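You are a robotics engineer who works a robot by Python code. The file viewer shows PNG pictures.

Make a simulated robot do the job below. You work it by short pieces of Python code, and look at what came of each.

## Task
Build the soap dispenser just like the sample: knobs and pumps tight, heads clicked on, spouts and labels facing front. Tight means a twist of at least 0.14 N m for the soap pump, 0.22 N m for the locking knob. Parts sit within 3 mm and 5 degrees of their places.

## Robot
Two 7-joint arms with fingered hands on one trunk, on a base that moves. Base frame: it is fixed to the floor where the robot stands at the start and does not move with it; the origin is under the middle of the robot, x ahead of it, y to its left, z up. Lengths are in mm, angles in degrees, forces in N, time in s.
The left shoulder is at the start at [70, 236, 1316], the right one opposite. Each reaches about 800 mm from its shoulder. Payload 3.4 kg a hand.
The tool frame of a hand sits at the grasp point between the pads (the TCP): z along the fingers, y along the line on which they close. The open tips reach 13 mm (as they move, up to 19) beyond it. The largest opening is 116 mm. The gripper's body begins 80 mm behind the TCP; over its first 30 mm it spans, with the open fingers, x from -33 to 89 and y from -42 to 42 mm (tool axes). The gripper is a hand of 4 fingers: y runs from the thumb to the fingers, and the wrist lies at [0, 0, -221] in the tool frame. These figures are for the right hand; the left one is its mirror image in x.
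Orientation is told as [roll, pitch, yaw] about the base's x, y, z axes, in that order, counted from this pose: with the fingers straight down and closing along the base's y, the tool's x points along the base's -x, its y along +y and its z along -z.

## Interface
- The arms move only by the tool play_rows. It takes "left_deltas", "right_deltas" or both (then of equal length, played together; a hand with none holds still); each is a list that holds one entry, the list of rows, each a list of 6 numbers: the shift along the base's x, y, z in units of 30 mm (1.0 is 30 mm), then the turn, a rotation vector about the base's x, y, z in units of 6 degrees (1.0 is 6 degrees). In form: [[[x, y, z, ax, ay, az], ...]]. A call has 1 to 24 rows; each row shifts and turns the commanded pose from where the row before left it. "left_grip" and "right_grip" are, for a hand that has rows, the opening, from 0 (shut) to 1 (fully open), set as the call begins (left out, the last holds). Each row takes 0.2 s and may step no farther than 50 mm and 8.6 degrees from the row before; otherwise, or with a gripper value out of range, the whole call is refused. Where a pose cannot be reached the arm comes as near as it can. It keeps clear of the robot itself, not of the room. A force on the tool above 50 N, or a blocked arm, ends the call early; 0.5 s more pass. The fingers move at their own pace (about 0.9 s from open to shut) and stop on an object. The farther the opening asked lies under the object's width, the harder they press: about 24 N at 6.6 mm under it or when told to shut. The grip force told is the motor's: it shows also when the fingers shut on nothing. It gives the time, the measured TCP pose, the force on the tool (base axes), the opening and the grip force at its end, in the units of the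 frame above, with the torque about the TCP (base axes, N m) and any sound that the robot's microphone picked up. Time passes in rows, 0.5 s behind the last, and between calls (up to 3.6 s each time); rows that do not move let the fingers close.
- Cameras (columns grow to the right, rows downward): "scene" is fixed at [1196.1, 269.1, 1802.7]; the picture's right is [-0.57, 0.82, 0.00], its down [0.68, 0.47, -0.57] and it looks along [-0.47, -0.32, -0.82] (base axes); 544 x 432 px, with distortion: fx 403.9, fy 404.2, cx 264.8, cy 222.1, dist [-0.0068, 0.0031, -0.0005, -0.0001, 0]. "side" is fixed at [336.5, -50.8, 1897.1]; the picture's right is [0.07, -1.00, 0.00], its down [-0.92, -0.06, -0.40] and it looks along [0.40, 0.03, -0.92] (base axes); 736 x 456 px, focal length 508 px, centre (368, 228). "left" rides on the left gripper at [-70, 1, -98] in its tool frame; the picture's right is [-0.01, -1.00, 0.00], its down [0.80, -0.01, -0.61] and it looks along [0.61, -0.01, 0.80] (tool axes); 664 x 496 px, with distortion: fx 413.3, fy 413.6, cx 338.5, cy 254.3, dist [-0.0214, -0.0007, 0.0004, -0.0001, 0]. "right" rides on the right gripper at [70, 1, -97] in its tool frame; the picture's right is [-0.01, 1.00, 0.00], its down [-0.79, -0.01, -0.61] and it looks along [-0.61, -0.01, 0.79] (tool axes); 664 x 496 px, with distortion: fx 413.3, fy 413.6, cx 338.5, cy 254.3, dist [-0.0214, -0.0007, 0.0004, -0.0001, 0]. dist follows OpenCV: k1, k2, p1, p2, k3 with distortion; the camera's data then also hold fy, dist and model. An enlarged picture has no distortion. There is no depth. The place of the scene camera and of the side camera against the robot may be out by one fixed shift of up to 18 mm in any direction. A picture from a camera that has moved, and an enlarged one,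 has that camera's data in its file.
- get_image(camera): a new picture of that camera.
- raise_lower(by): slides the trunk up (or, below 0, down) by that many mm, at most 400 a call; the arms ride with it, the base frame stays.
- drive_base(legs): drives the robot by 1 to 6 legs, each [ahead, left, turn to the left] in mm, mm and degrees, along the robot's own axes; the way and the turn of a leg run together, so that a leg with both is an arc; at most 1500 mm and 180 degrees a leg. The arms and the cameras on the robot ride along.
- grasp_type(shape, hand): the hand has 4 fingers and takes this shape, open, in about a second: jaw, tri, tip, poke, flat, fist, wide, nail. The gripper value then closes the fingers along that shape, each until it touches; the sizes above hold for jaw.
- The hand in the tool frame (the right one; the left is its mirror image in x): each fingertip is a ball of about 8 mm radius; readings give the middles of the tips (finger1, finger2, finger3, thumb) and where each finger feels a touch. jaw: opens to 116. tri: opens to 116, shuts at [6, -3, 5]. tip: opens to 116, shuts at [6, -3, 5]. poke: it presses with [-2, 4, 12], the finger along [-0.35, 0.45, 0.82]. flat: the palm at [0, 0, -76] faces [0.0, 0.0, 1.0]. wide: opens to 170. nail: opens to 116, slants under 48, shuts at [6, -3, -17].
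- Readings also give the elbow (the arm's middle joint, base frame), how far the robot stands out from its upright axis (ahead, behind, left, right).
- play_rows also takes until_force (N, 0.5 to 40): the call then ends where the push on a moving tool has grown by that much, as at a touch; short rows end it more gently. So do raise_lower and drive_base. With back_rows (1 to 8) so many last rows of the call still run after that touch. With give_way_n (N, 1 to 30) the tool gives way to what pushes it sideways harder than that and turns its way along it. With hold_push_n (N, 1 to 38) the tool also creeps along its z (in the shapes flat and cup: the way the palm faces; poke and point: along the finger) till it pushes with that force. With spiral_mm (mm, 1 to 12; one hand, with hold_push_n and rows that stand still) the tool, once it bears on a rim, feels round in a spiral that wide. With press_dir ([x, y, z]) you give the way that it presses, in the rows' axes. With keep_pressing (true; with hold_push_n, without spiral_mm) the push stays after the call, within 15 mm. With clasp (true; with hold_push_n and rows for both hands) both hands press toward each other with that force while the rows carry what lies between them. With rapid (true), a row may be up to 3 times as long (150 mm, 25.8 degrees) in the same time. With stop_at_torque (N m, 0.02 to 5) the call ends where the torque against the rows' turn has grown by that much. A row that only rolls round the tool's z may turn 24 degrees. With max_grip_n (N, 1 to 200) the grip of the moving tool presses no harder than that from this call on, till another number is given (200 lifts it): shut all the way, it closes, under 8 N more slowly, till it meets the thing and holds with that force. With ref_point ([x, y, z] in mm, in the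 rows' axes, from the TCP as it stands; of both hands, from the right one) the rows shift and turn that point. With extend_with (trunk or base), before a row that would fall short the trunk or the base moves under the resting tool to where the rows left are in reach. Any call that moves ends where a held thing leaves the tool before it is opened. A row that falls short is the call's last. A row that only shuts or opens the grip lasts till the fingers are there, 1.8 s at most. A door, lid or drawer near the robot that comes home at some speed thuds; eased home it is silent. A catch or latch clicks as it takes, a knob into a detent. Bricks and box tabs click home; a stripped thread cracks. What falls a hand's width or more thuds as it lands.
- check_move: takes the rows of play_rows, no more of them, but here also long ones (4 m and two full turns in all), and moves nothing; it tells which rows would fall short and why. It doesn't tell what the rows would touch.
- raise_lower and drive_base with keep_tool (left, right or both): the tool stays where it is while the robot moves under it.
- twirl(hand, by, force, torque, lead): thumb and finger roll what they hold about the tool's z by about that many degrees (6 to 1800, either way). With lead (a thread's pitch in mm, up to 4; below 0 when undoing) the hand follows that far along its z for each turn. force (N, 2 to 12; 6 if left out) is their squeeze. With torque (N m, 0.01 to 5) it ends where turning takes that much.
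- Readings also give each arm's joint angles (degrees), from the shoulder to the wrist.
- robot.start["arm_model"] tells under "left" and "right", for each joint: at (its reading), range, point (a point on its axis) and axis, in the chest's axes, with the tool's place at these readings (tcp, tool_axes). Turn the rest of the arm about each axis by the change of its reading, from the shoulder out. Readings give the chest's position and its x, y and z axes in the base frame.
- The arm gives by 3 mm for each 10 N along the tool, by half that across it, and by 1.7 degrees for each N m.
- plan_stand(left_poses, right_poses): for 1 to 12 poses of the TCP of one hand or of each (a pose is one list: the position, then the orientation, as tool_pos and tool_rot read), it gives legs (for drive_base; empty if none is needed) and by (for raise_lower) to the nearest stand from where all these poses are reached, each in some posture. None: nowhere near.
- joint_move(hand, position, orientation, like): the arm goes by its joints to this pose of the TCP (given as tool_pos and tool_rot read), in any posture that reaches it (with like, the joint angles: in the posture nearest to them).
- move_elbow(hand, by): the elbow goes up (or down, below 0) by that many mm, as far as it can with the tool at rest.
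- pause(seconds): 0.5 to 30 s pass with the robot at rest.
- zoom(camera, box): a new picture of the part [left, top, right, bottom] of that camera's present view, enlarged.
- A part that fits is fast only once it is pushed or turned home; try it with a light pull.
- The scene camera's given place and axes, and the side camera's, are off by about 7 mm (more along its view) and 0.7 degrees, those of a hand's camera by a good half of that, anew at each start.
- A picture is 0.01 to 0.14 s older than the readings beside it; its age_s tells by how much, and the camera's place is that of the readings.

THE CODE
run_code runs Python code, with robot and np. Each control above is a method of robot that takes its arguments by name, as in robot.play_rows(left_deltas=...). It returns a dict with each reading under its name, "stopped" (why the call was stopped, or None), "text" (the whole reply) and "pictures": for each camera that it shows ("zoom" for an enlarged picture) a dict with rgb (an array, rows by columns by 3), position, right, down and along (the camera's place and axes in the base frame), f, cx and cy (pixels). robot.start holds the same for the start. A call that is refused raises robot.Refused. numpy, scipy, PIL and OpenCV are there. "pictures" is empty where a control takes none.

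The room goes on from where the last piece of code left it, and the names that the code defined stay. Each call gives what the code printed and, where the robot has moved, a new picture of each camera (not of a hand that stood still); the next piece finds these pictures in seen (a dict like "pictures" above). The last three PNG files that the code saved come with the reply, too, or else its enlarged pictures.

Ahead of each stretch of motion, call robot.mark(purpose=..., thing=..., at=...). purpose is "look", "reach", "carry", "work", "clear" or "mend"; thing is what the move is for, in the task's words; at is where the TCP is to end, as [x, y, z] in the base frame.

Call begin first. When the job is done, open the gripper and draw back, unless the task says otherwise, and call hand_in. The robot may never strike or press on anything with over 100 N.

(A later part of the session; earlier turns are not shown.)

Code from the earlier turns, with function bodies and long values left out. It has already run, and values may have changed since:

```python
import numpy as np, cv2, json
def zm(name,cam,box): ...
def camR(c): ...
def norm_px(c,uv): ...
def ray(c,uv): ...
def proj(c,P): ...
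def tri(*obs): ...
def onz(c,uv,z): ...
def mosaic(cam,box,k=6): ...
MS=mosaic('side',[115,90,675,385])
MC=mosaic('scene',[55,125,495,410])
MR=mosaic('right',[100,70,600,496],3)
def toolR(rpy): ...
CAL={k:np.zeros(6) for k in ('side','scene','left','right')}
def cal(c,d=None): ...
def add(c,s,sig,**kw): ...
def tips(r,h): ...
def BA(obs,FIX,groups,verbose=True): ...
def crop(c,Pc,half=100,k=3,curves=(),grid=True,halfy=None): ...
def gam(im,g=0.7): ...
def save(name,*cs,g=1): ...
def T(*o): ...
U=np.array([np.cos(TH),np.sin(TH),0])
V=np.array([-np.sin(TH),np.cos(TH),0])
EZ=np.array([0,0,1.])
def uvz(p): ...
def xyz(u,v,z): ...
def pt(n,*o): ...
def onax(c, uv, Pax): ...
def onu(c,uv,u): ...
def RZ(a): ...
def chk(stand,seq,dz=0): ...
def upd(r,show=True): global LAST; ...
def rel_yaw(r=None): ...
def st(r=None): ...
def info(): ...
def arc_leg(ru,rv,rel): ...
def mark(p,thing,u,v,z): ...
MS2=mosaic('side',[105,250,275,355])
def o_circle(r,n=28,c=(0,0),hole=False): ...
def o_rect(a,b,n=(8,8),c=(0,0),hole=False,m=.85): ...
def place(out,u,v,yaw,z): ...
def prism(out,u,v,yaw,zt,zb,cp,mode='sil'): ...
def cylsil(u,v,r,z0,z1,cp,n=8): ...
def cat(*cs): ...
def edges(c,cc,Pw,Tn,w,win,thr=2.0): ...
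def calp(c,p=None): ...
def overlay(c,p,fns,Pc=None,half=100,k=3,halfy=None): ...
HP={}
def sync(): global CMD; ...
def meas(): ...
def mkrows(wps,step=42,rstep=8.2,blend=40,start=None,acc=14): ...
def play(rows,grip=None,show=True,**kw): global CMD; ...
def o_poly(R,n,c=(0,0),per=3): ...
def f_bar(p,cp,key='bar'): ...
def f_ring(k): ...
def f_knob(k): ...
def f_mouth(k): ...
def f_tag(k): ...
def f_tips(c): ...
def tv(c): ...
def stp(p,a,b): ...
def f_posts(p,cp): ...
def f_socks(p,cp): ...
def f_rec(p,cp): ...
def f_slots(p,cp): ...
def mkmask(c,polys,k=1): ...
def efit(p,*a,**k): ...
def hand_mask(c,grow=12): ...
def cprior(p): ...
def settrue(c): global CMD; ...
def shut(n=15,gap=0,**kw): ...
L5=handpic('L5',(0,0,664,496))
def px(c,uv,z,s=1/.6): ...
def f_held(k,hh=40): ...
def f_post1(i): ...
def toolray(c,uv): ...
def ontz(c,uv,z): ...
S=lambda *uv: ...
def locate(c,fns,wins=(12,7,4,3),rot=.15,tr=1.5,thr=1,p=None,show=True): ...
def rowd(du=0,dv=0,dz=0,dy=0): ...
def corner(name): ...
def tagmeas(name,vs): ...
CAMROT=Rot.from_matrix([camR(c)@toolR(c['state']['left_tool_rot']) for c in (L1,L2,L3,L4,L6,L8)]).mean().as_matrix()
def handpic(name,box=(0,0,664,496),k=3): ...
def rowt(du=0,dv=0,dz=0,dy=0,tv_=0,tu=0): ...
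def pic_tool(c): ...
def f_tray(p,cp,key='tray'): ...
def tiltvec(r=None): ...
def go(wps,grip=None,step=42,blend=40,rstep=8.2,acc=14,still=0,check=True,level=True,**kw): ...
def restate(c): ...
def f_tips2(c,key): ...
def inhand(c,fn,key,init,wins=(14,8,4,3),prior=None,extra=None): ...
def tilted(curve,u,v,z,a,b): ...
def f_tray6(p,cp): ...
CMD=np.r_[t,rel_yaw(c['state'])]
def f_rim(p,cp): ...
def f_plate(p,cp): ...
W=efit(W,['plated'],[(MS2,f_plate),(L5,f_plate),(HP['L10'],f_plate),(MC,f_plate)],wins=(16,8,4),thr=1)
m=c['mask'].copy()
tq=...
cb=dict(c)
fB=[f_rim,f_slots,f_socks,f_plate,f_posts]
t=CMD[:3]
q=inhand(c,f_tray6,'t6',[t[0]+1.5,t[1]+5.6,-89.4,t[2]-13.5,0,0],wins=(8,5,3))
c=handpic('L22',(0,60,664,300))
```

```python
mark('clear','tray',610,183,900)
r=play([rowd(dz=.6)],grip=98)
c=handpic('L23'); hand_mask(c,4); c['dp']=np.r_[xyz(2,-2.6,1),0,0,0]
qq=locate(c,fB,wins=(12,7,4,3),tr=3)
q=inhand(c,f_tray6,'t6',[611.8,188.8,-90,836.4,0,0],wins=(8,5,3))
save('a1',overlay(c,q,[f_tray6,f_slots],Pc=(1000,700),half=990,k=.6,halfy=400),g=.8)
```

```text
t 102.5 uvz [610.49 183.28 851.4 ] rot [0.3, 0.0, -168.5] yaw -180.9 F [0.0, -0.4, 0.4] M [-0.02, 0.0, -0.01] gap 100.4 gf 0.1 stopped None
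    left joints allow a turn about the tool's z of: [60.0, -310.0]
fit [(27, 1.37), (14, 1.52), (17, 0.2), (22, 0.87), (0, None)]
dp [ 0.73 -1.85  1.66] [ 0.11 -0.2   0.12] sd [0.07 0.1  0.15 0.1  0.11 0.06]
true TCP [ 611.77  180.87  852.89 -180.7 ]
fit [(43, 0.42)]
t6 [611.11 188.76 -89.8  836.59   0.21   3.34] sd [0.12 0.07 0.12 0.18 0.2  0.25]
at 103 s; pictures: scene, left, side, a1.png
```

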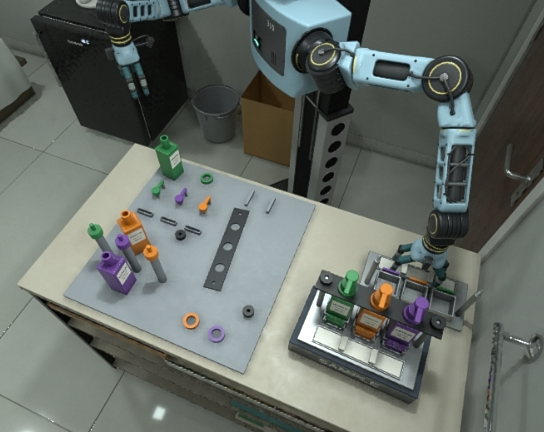

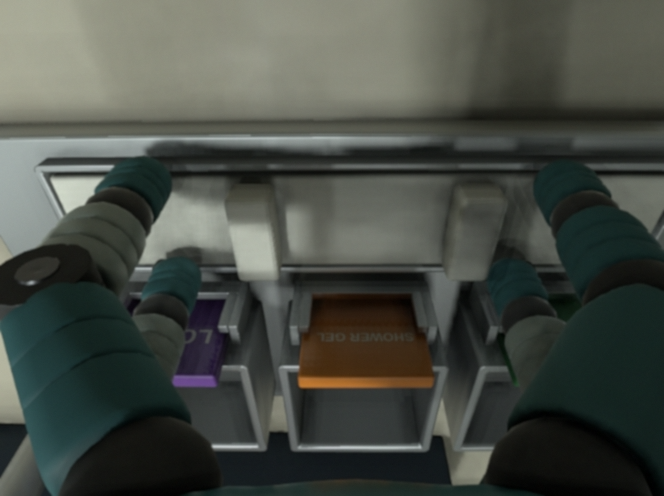

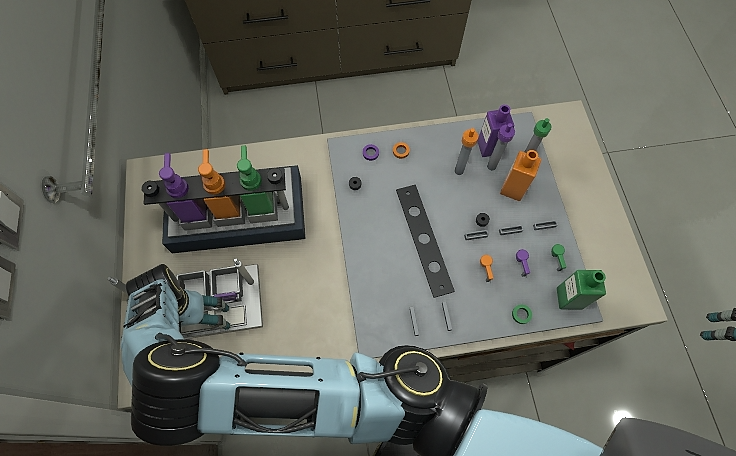

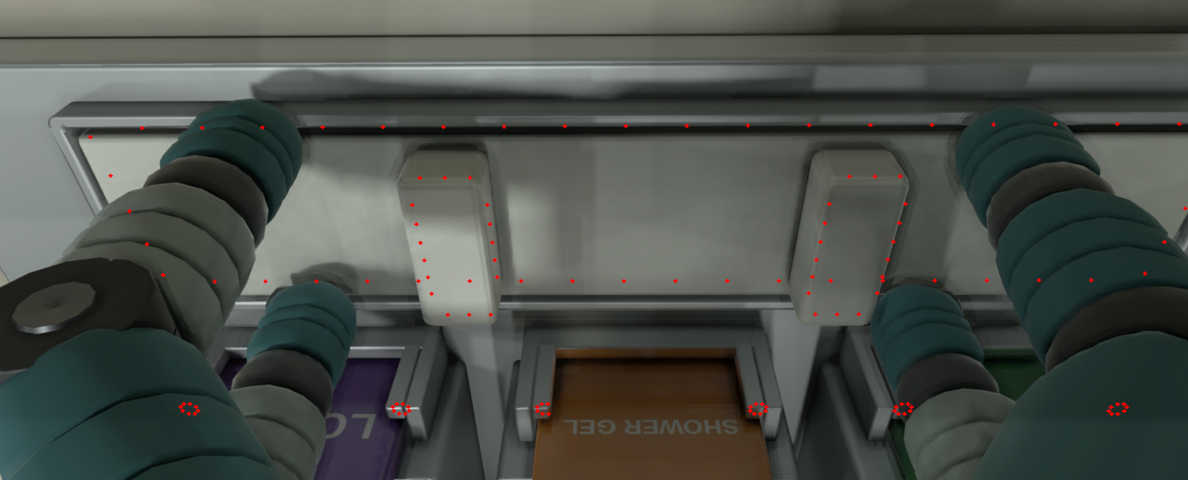

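```python
def f_bot(k):
    def f(p,cp):
        hw,zt,rc=p['botd']; u,v,yaw=p[k][:3]; dz=p[k][3] if len(p[k])>3 else 0.; z0=p['zm']+dz; zt=zt+dz
        o=[prism(o_rect(hw-rc*.35,hw-rc*.35,(7,7),m=.8),u,v,yaw,zt-rc*.3,z0,cp,'far')]
        cs=np.array([place((np.array([[a*(hw-rc),b*(hw-rc)]]),np.array([[1.,0]])),u,v,yaw,0)[0][0] for a in (-1,1) for b in (-1,1)])
        d=xyz(u,v,0)-cp; d[2]=0; d/=np.linalg.norm(d); n=np.cross(EZ,d); an=[np.arctan2((x-cp)@n,(x-cp)@d) for x in cs]
        for i,s in ((np.argmax(an),1),(np.argmin(an),-1)):
            e=cs[i]-cp; e[2]=0; e/=np.linalg.norm(e); b=cs[i]+s*rc*np.cross(EZ,e); zs=np.linspace(z0+8,zt-8,12)
            o.append((np.c_[np.tile(b[:2],(12,1)),zs],np.tile(EZ,(12,1)),np.ones(12)))
        ro,ri,zn=p['mouthd']
        o+=[prism(o_circle(ro,20),u,v,0,zn+dz,zn,cp,'top'),prism(o_circle(ri,20,hole=True),u,v,0,zn+dz,zn,cp,'top')]
        return cat(*o)
    return f
cs=cal(MS)
g1,g2=[uvz(onz(cs,np.array(uv)*2+.5,948)) for uv in ((1381,540),(1391,617))]; print(g1,g2,np.degrees(np.arctan2(*(g1-g2)[[1,0]])))
W['Bg']=np.r_[W['bg'],np.degrees(np.arctan2(*(g1-g2)[[1,0]]))+90]; W['Bo']=np.r_[W['bo'],58]; W['Bp']=np.r_[W['bp'],90.9]; W['botd']=np.array([24.8,948.5,1.5])
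W=efit(W,['Bg','Bo','Bp','botd'],[(c,f_bot(k)) for c in (MS,MC,MR) for k in ('Bg','Bo','Bp') if not(c is MR and k=='Bg')],wins=(10,6,4,3),prior=lambda p:[(p['botd'][2]-1.5)/.5]); 
for k in ('Bg','Bo','Bp','botd'): print(k,W[k])
save('a1',overlay(MS,W,[f_bot('Bg')],half=170,k=1.2,halfy=170),overlay(MC,W,[f_bot('Bg')],half=130,k=1.2,halfy=170),overlay(MS,W,[f_bot('Bo'),f_bot('Bp')],half=220,k=.7,halfy=300))
```

```text
[ 570.13 -576.56  948.  ] [ 519.61 -566.71  948.  ] -11.037922473618542
fit [(71, 0.28), (70, 0.17), (62, 0.13), (74, 0.23), (65, 0.23), (72, 0.14), (72, 0.28), (24, 0.15)]
Bg [ 542.25 -599.54   80.52]
Bo [ 815.67 -550.2    56.7 ]
Bp [ 935.92 -523.9    91.55]
botd [ 24.54 949.52   1.81]
at 103 s; pictures: a1.png
```

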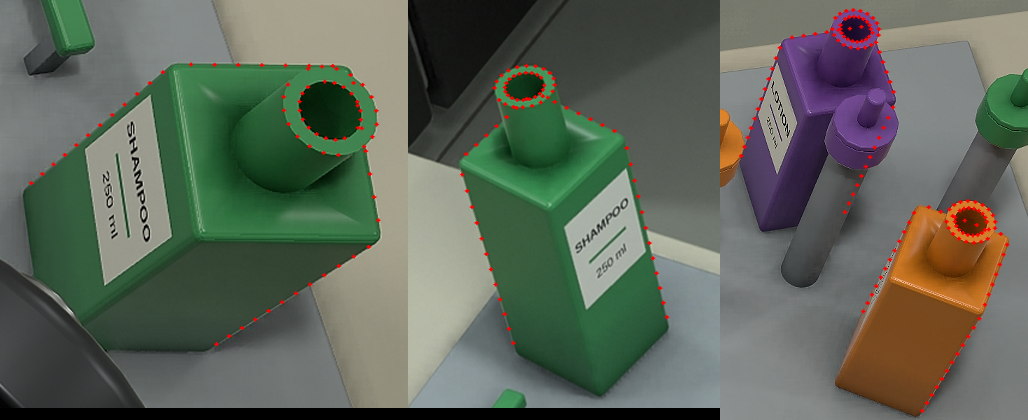

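```python
CAL['left'][:3]+=CAMROT@np.array([1.2,0.9,0]); W['cam_left']=CAL['left'].copy()
DP0=np.r_[xyz(-.2,-1.1,0),0,0,0]
def coarse(c,fns,p,rng=5,rz=3,shift_obj=False):
    cc=calp(c,p); Pw,Tn,w=cat(*[f(p,cc['position']) for f in fns]); Pw,Tn=Pw[w>0],Tn[w>0]
    g=cv2.GaussianBlur(c['rgb'].astype(np.float32),(0,0),2.0); gx=cv2.Sobel(g,cv2.CV_32F,1,0)/8; gy=cv2.Sobel(g,cv2.CV_32F,0,1)/8
    q=proj(cc,Pw); t=proj(cc,Pw+.2*Tn)-q; t/=np.linalg.norm(t,axis=1)[:,None]+1e-9; H_,W_=g.shape[:2]
    ok=(q[:,0]>20)&(q[:,0]<W_-20)&(q[:,1]>20)&(q[:,1]<H_-20)&((Pw-cc['position'])@cc['along']>20)
    if 'mask' in c: ok&=c['mask'][np.clip(q[:,1].astype(int),0,H_-1),np.clip(q[:,0].astype(int),0,W_-1)]==0
    Pw,q,t=Pw[ok],q[ok],t[ok]; J=np.stack([proj(cc,Pw+e)-q for e in (U,V,EZ)],-1)
    G=np.array(np.meshgrid(np.arange(-rng,rng+.01,.4),np.arange(-rng,rng+.01,.4),np.arange(-rz,rz+.01,.75))).reshape(3,-1)
    X=q[:,:,None]+J@G; xi=np.clip(np.round(X[:,0]).astype(int),0,W_-1); yi=np.clip(np.round(X[:,1]).astype(int),0,H_-1)
    s=np.linalg.norm(-gx[yi,xi]*t[:,1,None,None]+gy[yi,xi]*t[:,0,None,None],axis=-1); sc_=np.sqrt(np.minimum(s,8)).mean(0)-0.004*(G**2).sum(0)*.25
    return G[:,sc_.argmax()]
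_locate=locate
def locate(c,fns,wins=(6,4,3),rng=5,rz=3,**k):
    if not np.any(c['dp']): c['dp']=DP0.copy()
    p=dict(W if k.get('p') is None else k['p']); p.pop('dp_'+c['id'],None)
    d=coarse(c,fns,p,rng,rz); c['dp'][:3]-=xyz(*d); k.setdefault('tr',3); return _locate(c,fns,wins=wins,**k)
CMD=meas()
mark('reach','shampoo bottle',542.2,-599.5,932.5)
go([(610,183,905,-180.9),(590,60,960,-182),(545,-540,1025,-189.5),(542.2,-599.5,1020,-189.5),(542.2,-599.5,985,-189.5)],grip=84,blend=[20,60,40,20],still=1); info()
c=handpic('L24'); hand_mask(c); q=locate(c,[f_bot('Bg')])
save('a1',overlay(c,q,[f_bot('Bg')],Pc=(1000,600),half=700,k=.6,halfy=550),g=.8)
MS3=mosaic('side',[105,250,275,355]); save('a2',MS3)
```

```text
Traceback (most recent call last):
  File "code77", line 22, in <module>
    go([(610,183,905,-180.9),(590,60,960,-182),(545,-540,1025,-189.5),(542.2,-599.5,1020,-189.5),(542.2,-599.5,985,-189.5)],grip=84,blend=[20,60,40,20],still=1); info()
    ~~^^^^^^^^^^^^^^^^^^^^^^^^^^^^^^^^^^^^^^^^^^^^^^^^^^^^^^^^^^^^^^^^^^^^^^^^^^^^^^^^^^^^^^^^^^^^^^^^^^^^^^^^^^^^^^^^^^^^^^^^^^^^^^^^^^^^^^^^^^^^^^^^^^^^^^^^^^
  File "code66", line 16, in go
    if not t.startswith('every row is in reach'): raise RuntimeError(t)
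                                                  ^^^^^^^^^^^^^^^^^^^^^
RuntimeError: left hand would fall short: row 6, 7, 8, 9, 10, 11, 12, 13, 14, 18, 19, 20, 21 (row 6: joint 2 at its end (1 is at the shoulder); short by 33.0 mm and 0.0 degrees; another posture of the arm reaches the last pose; with extend_with the robot looks for a place from which the rows are in reach)
left fingertips at the last pose, as now bent (base frame): [[641.0, -528.0, 982.0], [679.0, -525.0, 981.0], [673.0, -411.0, 981.0], [636.0, -410.0, 982.0]]
at 103 s; pictures: scene, side
```

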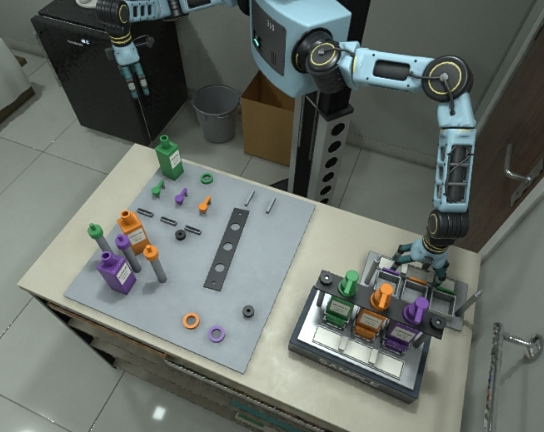

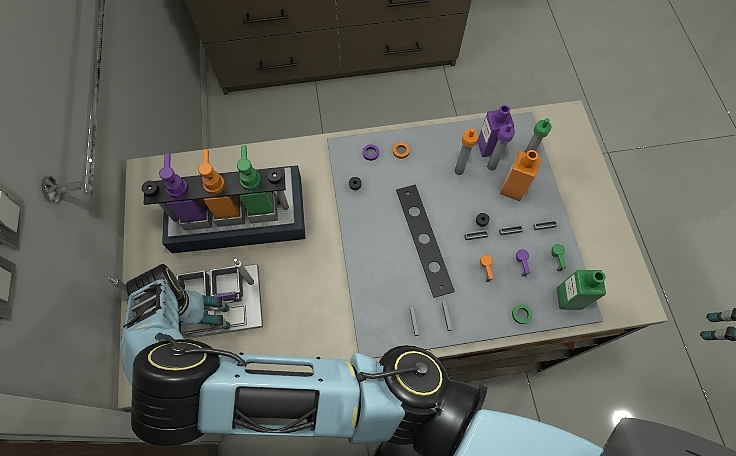

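```python
def okp(wps,blend=40,start=None):
    rows,Q=mkrows(wps,48,8.4,blend,acc=25)
    while len(rows)>24: rows=[[float(a) for a in np.sum(rows[i:i+2],axis=0)] for i in range(0,len(rows),2)]
    return robot.check_move(left_deltas=[rows])['text'].split('\n')[0][:260]
end=[(548,-575,1018,-189.5),(542.2,-599.5,985,-189.5)]
for w in ([(610,183,905,-180.9),(608,40,925,-182),(700,-200,960,-185),(640,-440,1015,-188)],
          [(610,183,960,-180.9),(680,90,1010,-182),(720,-200,1015,-185),(640,-440,1015,-188)],
          [(610,183,905,-180.9),(608,40,915,-182),(670,-200,930,-185),(620,-440,1000,-188)]):
    print(okp(w+end,[20,50,100,60,15]))
```

```text
every row is in reach
every row is in reach
every row is in reach
at 103 s; pictures: scene, side
```

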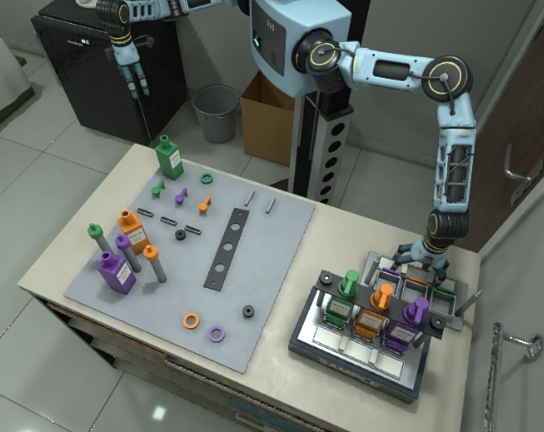

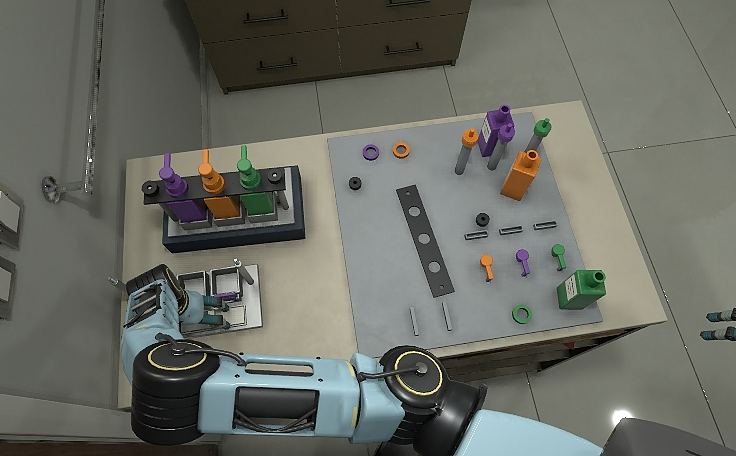

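```python
go([(610,183,905,-180.9),(608,40,925,-182),(700,-200,960,-185),(640,-440,1015,-188),(545,-590,1018,-189.5),(542.2,-599.5,980,-189.5)],blend=[20,50,100,60,20],still=1); info()
c=handpic('L24'); hand_mask(c); q=locate(c,[f_bot('Bg')])
MS3=mosaic('side',[105,250,275,355])
save('a1',overlay(c,q,[f_bot('Bg')],Pc=(1000,600),half=600,k=.55,halfy=550),MS3,g=.8)
```

```text
t 108.1 uvz [ 542.8 -599.   980.5] rot [0.1, 0.0, -176.9] yaw -189.3 F [0.7, 0.3, 0.5] M [0.0, 0.01, 0.01] gap 99.9 gf 0.1 stopped None
    left joints allow a turn about the tool's z of: [180.0, -170.0]
    rows 22 meas-cmd [0.6  0.5  0.5  0.22]
joints [77.7, 20.0, -77.7, 91.6, 78.4, -98.0, 10.3] elbow [ 616.71 -302.86 1166.4 ] base [ 170.01 -320.19] -40.2 chest z 1216.1
tips [[-19.4, 57.3, 5.3], [19.5, 57.8, 4.7], [18.8, -55.9, 5.5], [-18.6, -56.8, 4.9]]
fit [(69, 0.36)]
dp [-0.02 -1.47  0.44] [ 0.06 -0.14 -0.05] sd [0.14 0.04 0.19 0.04 0.09 0.14]
true TCP [ 542.94 -599.86  981.42 -189.31]
at 108 s; pictures: scene, left, side, a1.png
```

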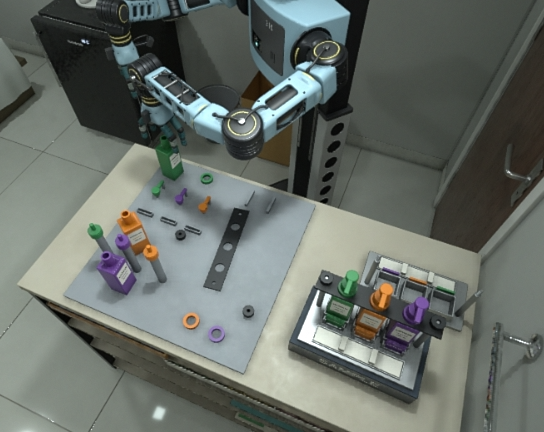

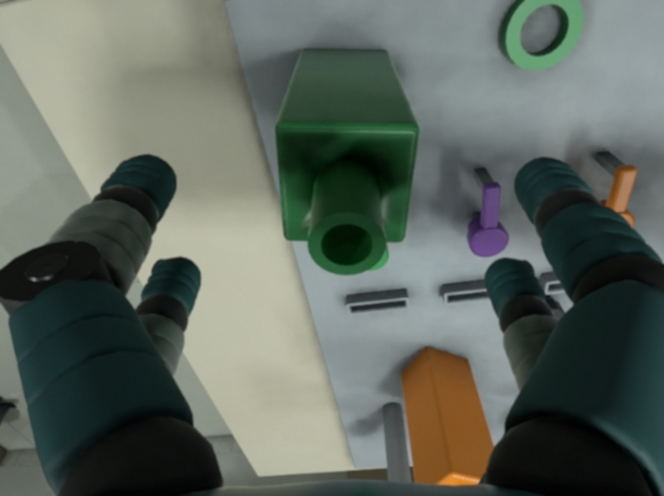

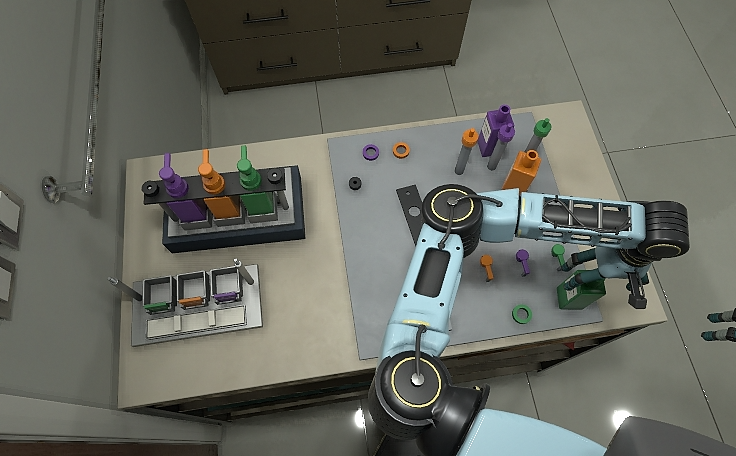

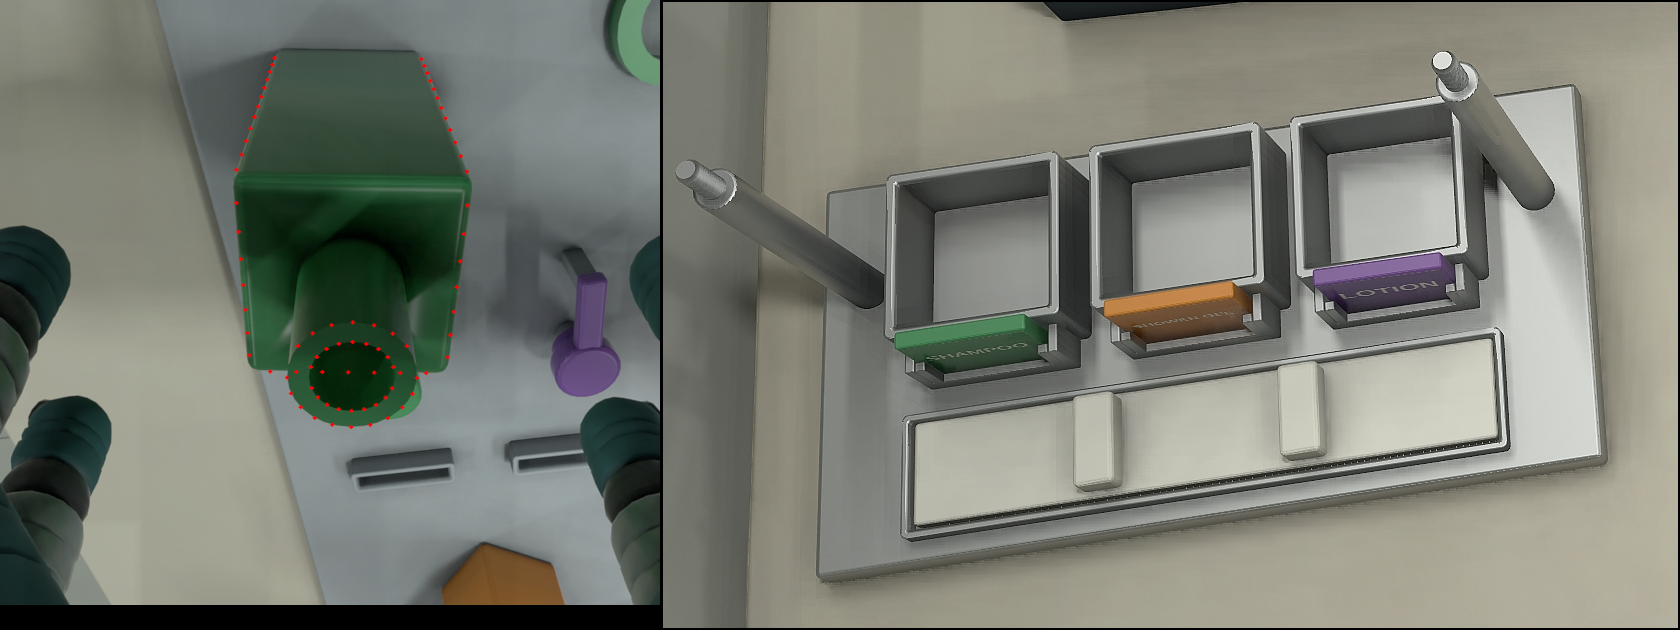

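```python
MC3=mosaic('scene',[360,245,480,325])
p=dict(W); p['t6']=np.array([611.8,188.8,-90,836.4,0,0])
for k,v in (('T1',118.8),('T2',188.8),('T3',258.8)): p[k]=np.array([649.7,v,0,874.3])
q=efit(p,['t6','T1','T2','T3'],[(c_,f) for c_ in (MS3,MC3) for f in (f_tray6,f_tag('T1'),f_tag('T2'),f_tag('T3'))],wins=(5,3,3))
for k in ('t6','T1','T2','T3'): print(k,q[k]); W[k]=q[k]
save('a1',overlay(MS3,q,[f_tray6],half=330,k=1.5,halfy=130),overlay(MC3,q,[f_tray6],half=260,k=1.5,halfy=130))
go([(542.3,-599.5,965,-189.5),(542.3,-599.5,932.5,-189.5)],grip=72,step=18,acc=9,blend=8)
r=shut(20)
```

```text
fit [(80, 0.61), (26, 0.22), (26, 0.29), (26, 0.39), (69, 0.43), (23, 0.05), (26, 0.08), (26, 0.06)]
t6 [611.97 187.86 -90.03 838.11   0.2   -0.19]
T1 [649.74 118.11  -0.28 875.2 ]
T2 [649.9  188.86   0.66 874.91]
T3 [649.57 259.09   0.23 875.23]
t 109.5 uvz [ 542.07 -598.12  932.2 ] rot [0.0, 0.0, -176.8] yaw -189.2 F [0.0, 0.2, 0.3] M [0.01, -0.02, 0.0] gap 72.2 gf 0.0 stopped None
    left joints allow a turn about the tool's z of: [180.0, -170.0]
    rows 4 meas-cmd [-0.23  1.38 -0.3   0.32]
t 111.6 uvz [ 541.95 -598.2   931.8 ] rot [0.1, 0.0, -176.9] yaw -189.3 F [-0.3, -0.1, 0.6] M [-0.01, -0.02, -0.01] gap 44.7 gf 19.9 stopped None
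    left_mean force: [-0.16, -0.02, 0.09] | left_touch: [[-19.4, 25.7, 4.8], [19.2, 26.0, 4.6], [19.6, -24.4, 4.5], [-18.2, -24.4, 3.7]] | left joints allow a turn about the tool's z of: [180.0, -170.0]
    tips [[-18.7, 30.7, 3.6], [19.6, 30.8, 4.9], [18.7, -28.8, 3.4], [-17.4, -29.4, 4.5]]
at 112 s; pictures: scene, left, side, a1.png
```

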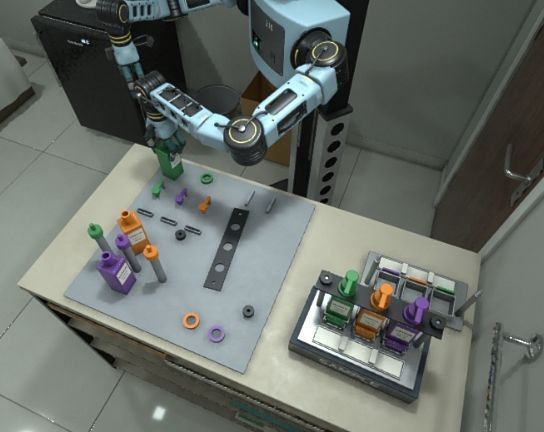

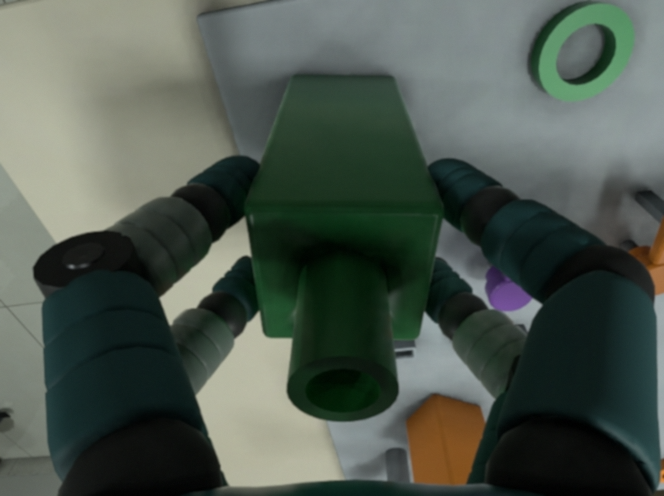

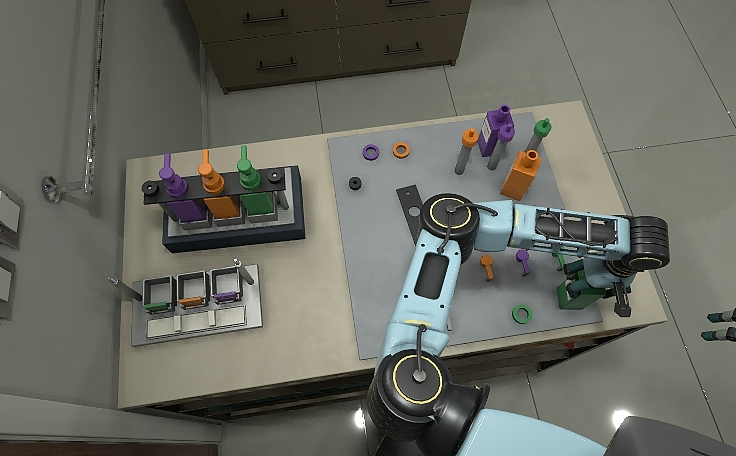

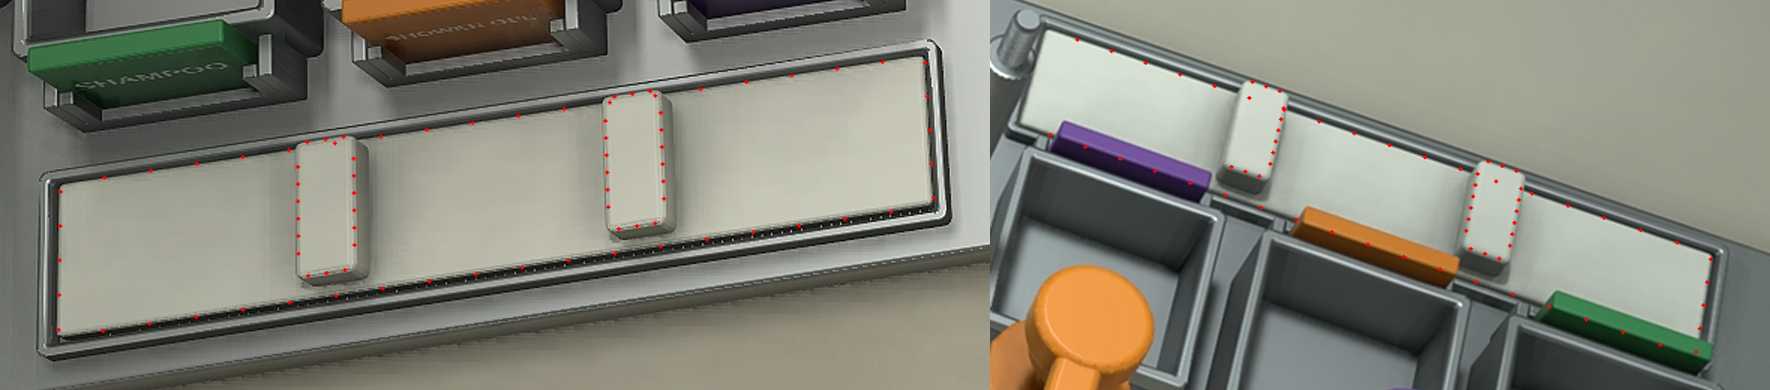

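```python
mark('carry','shampoo bottle',682.7,258.8,936)
w=[(542.3,-599.5,992,-189.5),(670,-400,995,-160),(705,-200,995,-128),(603,30,993,-95),(606,190,993,-90),(682.7,258.8,993,-90),(682.7,258.8,976,-90)]; bl=[25,100,100,60,40,12]
print(okp(w,bl))
go(w,blend=bl,still=1); info()
def f_bot6(p,cp):
    u,v,yaw,dz,a,b=p['b6']; q=dict(p); q['b_']=p['b6'][:4]; hw,zt,rc=p['botd']
    bot=prism(o_rect(hw-.4,hw-.4,(9,9),m=.8),u,v,yaw,zt+dz,828.9+dz+.4,cp,'bot')
    return tilted(cat(f_bot('b_')(q,cp),bot),u,v,828.9+dz,a,b)
def f_socktop(p,cp):
    z=p['st'][3]
    return cat(*[prism(o_rect(28.9,28.9,(7,7),m=.8),*stp(p,0,s*70),p['st'][2],z+32.3,z,cp,'far') for s in (-1,0,1)])
fT3=[f_tag('T1'),f_tag('T2'),f_tag('T3')]
def maskpoly(c,pts3,grow=6):
    m=c['mask'].copy(); h=cv2.convexHull(proj(calp(c),np.array(pts3)).astype(np.int32)); cv2.fillPoly(m,[h],1); cv2.polylines(m,[h],True,1,2*grow); o=dict(c); o['mask']=m; return o
def botmeas(name,vs,fns):
    c=handpic(name); hand_mask(c,6); t=uvz(c['tcp']); c['dp']=DP0.copy()
    cb=maskpoly(c,[xyz(t[0]+a,t[1]+b,t[2]+h) for a in (-26,26) for b in (-26,26) for h in (-104,18)]+[xyz(t[0]+a,t[1]+b,t[2]+52) for a in (-13,13) for b in (-13,13)])
    locate(cb,fns); c['dp']=cb['dp']; p=dict(W); p['b6']=np.array([CMD[0]+.5,CMD[1],CMD[3]+270,CMD[2]-932.3,0,0]); p['b6'][[0,1,3]]+=coarse(c,[f_bot6],p,3,2)
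    q=inhand(c,f_bot6,'b6',p['b6'],wins=(8,5,3)); b=q['b6']; print('bottom off',b[0]-682.7,b[1]-vs,'yaw',b[2]-180,'bottom z',828.9+b[3])
    save(name,overlay(c,q,[f_bot6]+fns,Pc=(1000,650),half=650,k=.7,halfy=640),g=.8); return b
fS=[f_socks,f_socktop,f_posts,f_slots]+fT3
b=botmeas('L25',258.8,fS)
```

```text
left hand would fall short: row 16, 17, 18 (row 16: joint 2 at its end (1 is at the shoulder); short by 35.0 mm and 3.0 degrees; another posture of the arm reaches the last pose; with extend_with the robot looks for a place from which the rows are in reach)
Traceback (most recent call last):
  File "code81", line 5, in <module>
    go(w,blend=bl,still=1); info()
    ~~^^^^^^^^^^^^^^^^^^^^
  File "code66", line 16, in go
    if not t.startswith('every row is in reach'): raise RuntimeError(t)
                                                  ^^^^^^^^^^^^^^^^^^^^^
RuntimeError: left hand would fall short: row 16, 17, 18, 19 (row 16: joint 2 at its end (1 is at the shoulder); short by 7.0 mm and 1.0 degrees; another posture of the arm reaches the last pose; with extend_with the robot looks for a place from which the rows are in reach)
left fingertips at the last pose, as now bent (base frame): [[645.0, 387.0, 971.0], [636.0, 424.0, 970.0], [578.0, 411.0, 971.0], [586.0, 375.0, 971.0]]
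at 112 s; pictures: scene, side
```

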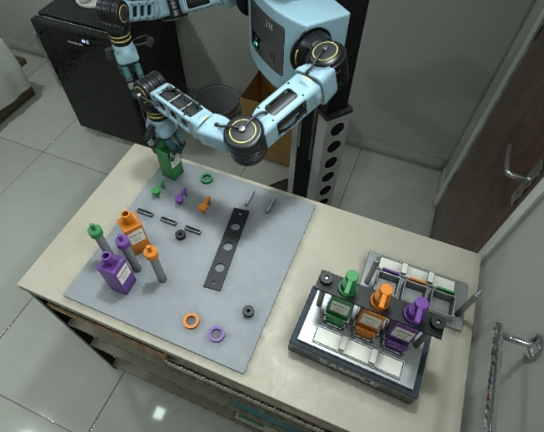

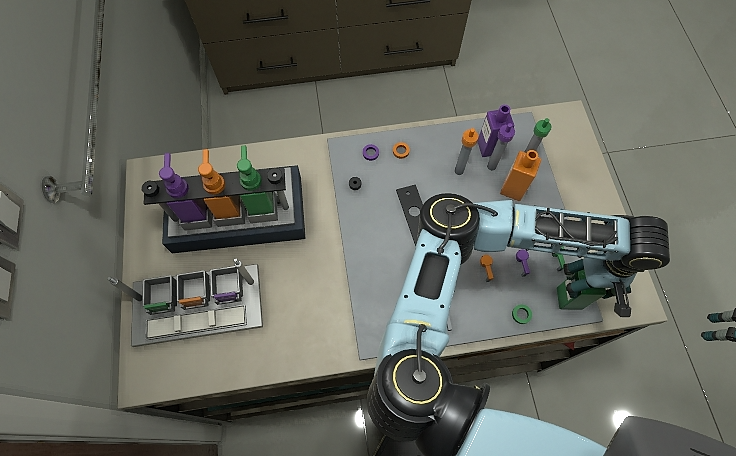

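```python
r=upd(robot.raise_lower(by=60)); CMD[2]+=60
w=[(670,-400,995,-160),(705,-200,995,-128),(630,30,994,-95),(632,190,993,-90),(682.7,258.8,993,-90),(682.7,258.8,976,-90)]; bl=[100,100,60,40,12]
go(w,blend=bl,still=1); info()
def f_bot6(p,cp):
    u,v,yaw,dz,a,b=p['b6']; q=dict(p); q['b_']=p['b6'][:4]; hw,zt,rc=p['botd']
    bot=prism(o_rect(hw-.4,hw-.4,(9,9),m=.8),u,v,yaw,zt+dz,828.9+dz+.4,cp,'bot')
    return tilted(cat(f_bot('b_')(q,cp),bot),u,v,828.9+dz,a,b)
def f_socktop(p,cp):
    z=p['st'][3]
    return cat(*[prism(o_rect(28.9,28.9,(7,7),m=.8),*stp(p,0,s*70),p['st'][2],z+32.3,z,cp,'far') for s in (-1,0,1)])
fT3=[f_tag('T1'),f_tag('T2'),f_tag('T3')]
def maskpoly(c,pts3,grow=6):
    m=c['mask'].copy(); h=cv2.convexHull(proj(calp(c),np.array(pts3)).astype(np.int32)); cv2.fillPoly(m,[h],1); cv2.polylines(m,[h],True,1,2*grow); o=dict(c); o['mask']=m; return o
def botmeas(name,vs,fns):
    c=handpic(name); hand_mask(c,6); t=uvz(c['tcp']); c['dp']=DP0.copy()
    cb=maskpoly(c,[xyz(t[0]+a,t[1]+b,t[2]+h) for a in (-26,26) for b in (-26,26) for h in (-104,18)]+[xyz(t[0]+a,t[1]+b,t[2]+52) for a in (-13,13) for b in (-13,13)])
    locate(cb,fns); c['dp']=cb['dp']; p=dict(W); p['b6']=np.array([CMD[0]+.5,CMD[1],CMD[3]+270,CMD[2]-932.3,0,0]); p['b6'][[0,1,3]]+=coarse(c,[f_bot6],p,3,2)
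    q=inhand(c,f_bot6,'b6',p['b6'],wins=(8,5,3)); b=q['b6']; print('bottom off',b[0]-682.7,b[1]-vs,'yaw',b[2]-180,'bottom z',828.9+b[3])
    save(name,overlay(c,q,[f_bot6]+fns,Pc=(1000,650),half=650,k=.7,halfy=640),g=.8); return b
fS=[f_socks,f_socktop,f_posts,f_slots]+fT3
b=botmeas('L25',258.8,fS)
```

```text
t 113.0 uvz [ 540.65 -598.53  991.1 ] rot [0.0, 0.0, -176.9] yaw -189.3 F [-0.6, -0.3, -3.0] M [0.0, 0.0, 0.0] gap 44.7 gf 20.6 stopped None
    left_touch: [[-18.8, 25.8, 4.0], [18.7, 26.3, 3.9], [18.7, -24.6, 4.1], [-18.4, -24.9, 4.2]]
t 118.6 uvz [683.32 259.94 974.7 ] rot [0.1, 0.0, -77.8] yaw -90.2 F [0.2, -0.5, -3.1] M [0.05, 0.0, 0.02] gap 44.5 gf 20.0 stopped None
    left_touch: [[-18.7, 26.0, 4.3], [19.4, 26.1, 4.5], [19.2, -23.7, 3.4], [-17.6, -23.5, 3.8]] | left joints allow a turn about the tool's z of: [140.0, -210.0]
    rows 22 meas-cmd [ 0.62  1.14 -1.3  -0.18]
joints [80.3, 119.1, -110.4, 50.7, 112.9, -71.1, -33.1] elbow [ 449.78   80.34 1283.6 ] base [ 170.01 -320.19] -40.2 chest z 1276.1
tips [[-18.7, 29.6, 4.2], [19.6, 30.8, 4.9], [18.7, -28.8, 3.4], [-17.4, -29.4, 4.5]]
fit [(16, 1.17), (7, 0.88), (0, None), (11, 0.6), (0, None), (3, 0.38), (5, 0.42)]
dp [-0.58 -1.14  2.05] [ 0.08  0.03 -0.  ] sd [0.35 0.29 0.7  0.14 0.14 0.11]
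true TCP [681.94 259.45 976.36 -90.26]
fit [(70, 0.51)]
b6 [682.36 259.93 179.46  44.14  -0.4    0.39] sd [0.12 0.07 0.25 0.09 0.05 0.05]
bottom off -0.3402790170044909 1.1285195240786834 yaw -0.5446065507579192 bottom z 873.0351394033406
at 119 s; pictures: scene, right, left, side, L25.png
```

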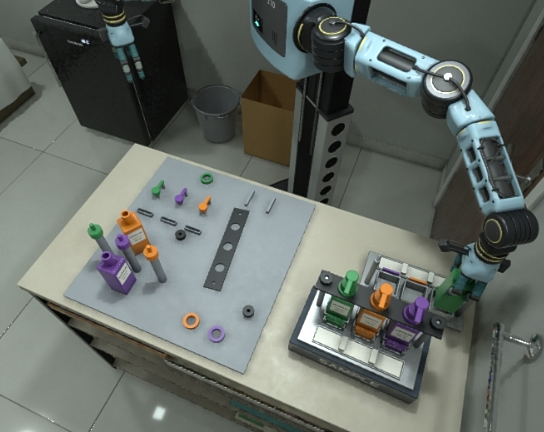

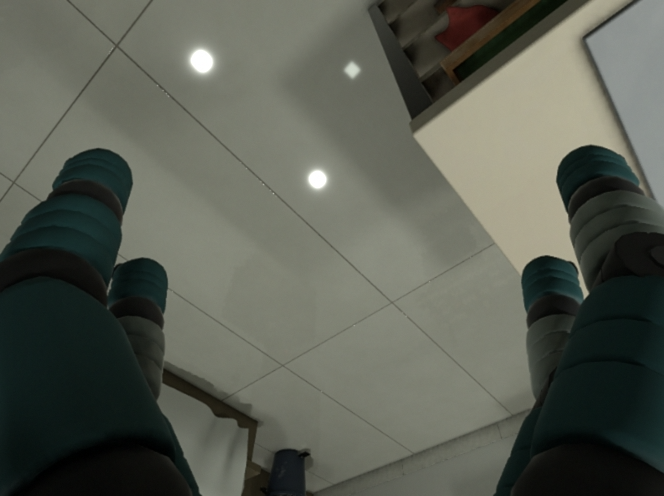

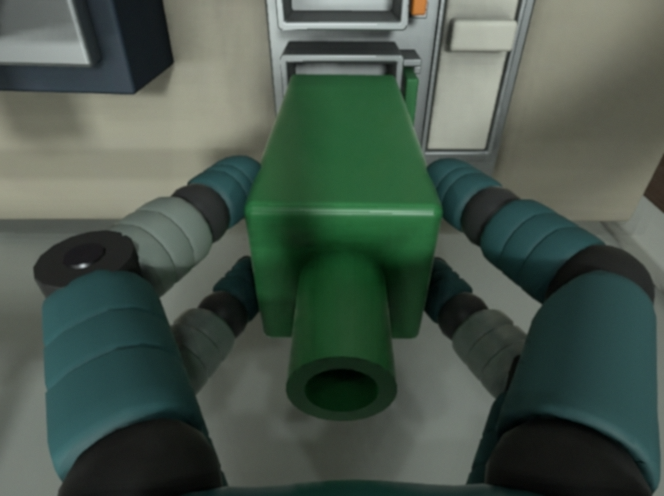

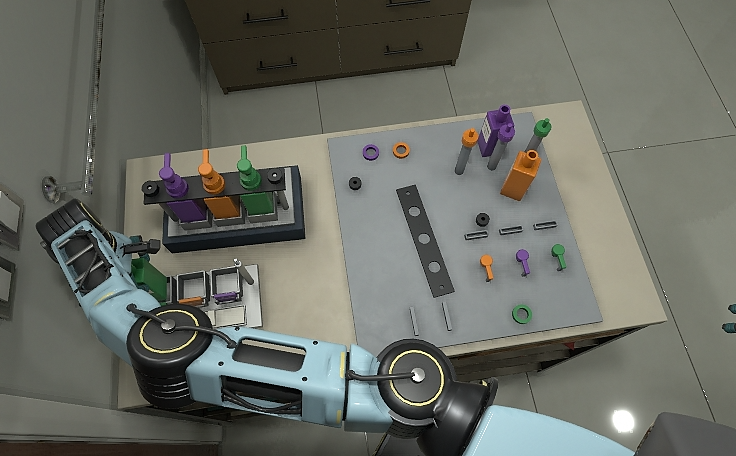

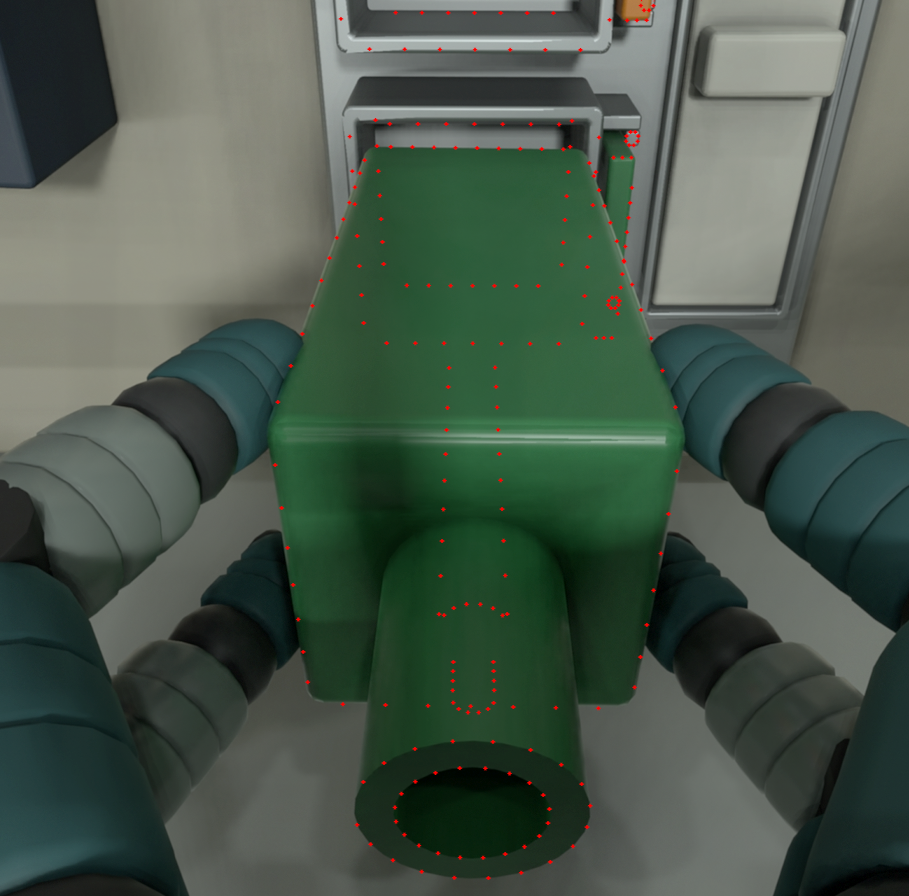

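```python
r=play([rowd(.2,-.5,-1.5,.3),rowd(.1,-.3,-2,.2),rowd(dz=-1.8),rowd(dz=-1.5),rowd(dz=-1.5),rowd(dz=-2),rowd(dz=-3.5)]+[rowd(dz=-5)]*4+[rowd(dz=-4),rowd(dz=-2.5),rowd(dz=-2)],until_force=5)
c=handpic('L26',(230,0,460,130),4); save('a1',c,g=.8)
```

```text
t 121.7 uvz [682.02 258.69 935.6 ] rot [0.1, 0.1, -77.3] yaw -89.7 F [0.8, -0.9, 1.3] M [0.02, -0.05, -0.03] gap 44.2 gf 20.1 stopped None
    left_touch: [[-19.1, 25.5, 4.1], [19.1, 26.3, 3.6], [19.3, -24.2, 3.7], [-18.2, -23.3, 4.6]] | left joints allow a turn about the tool's z of: [140.0, -220.0]
at 122 s; pictures: scene, left, side, a1.png
```

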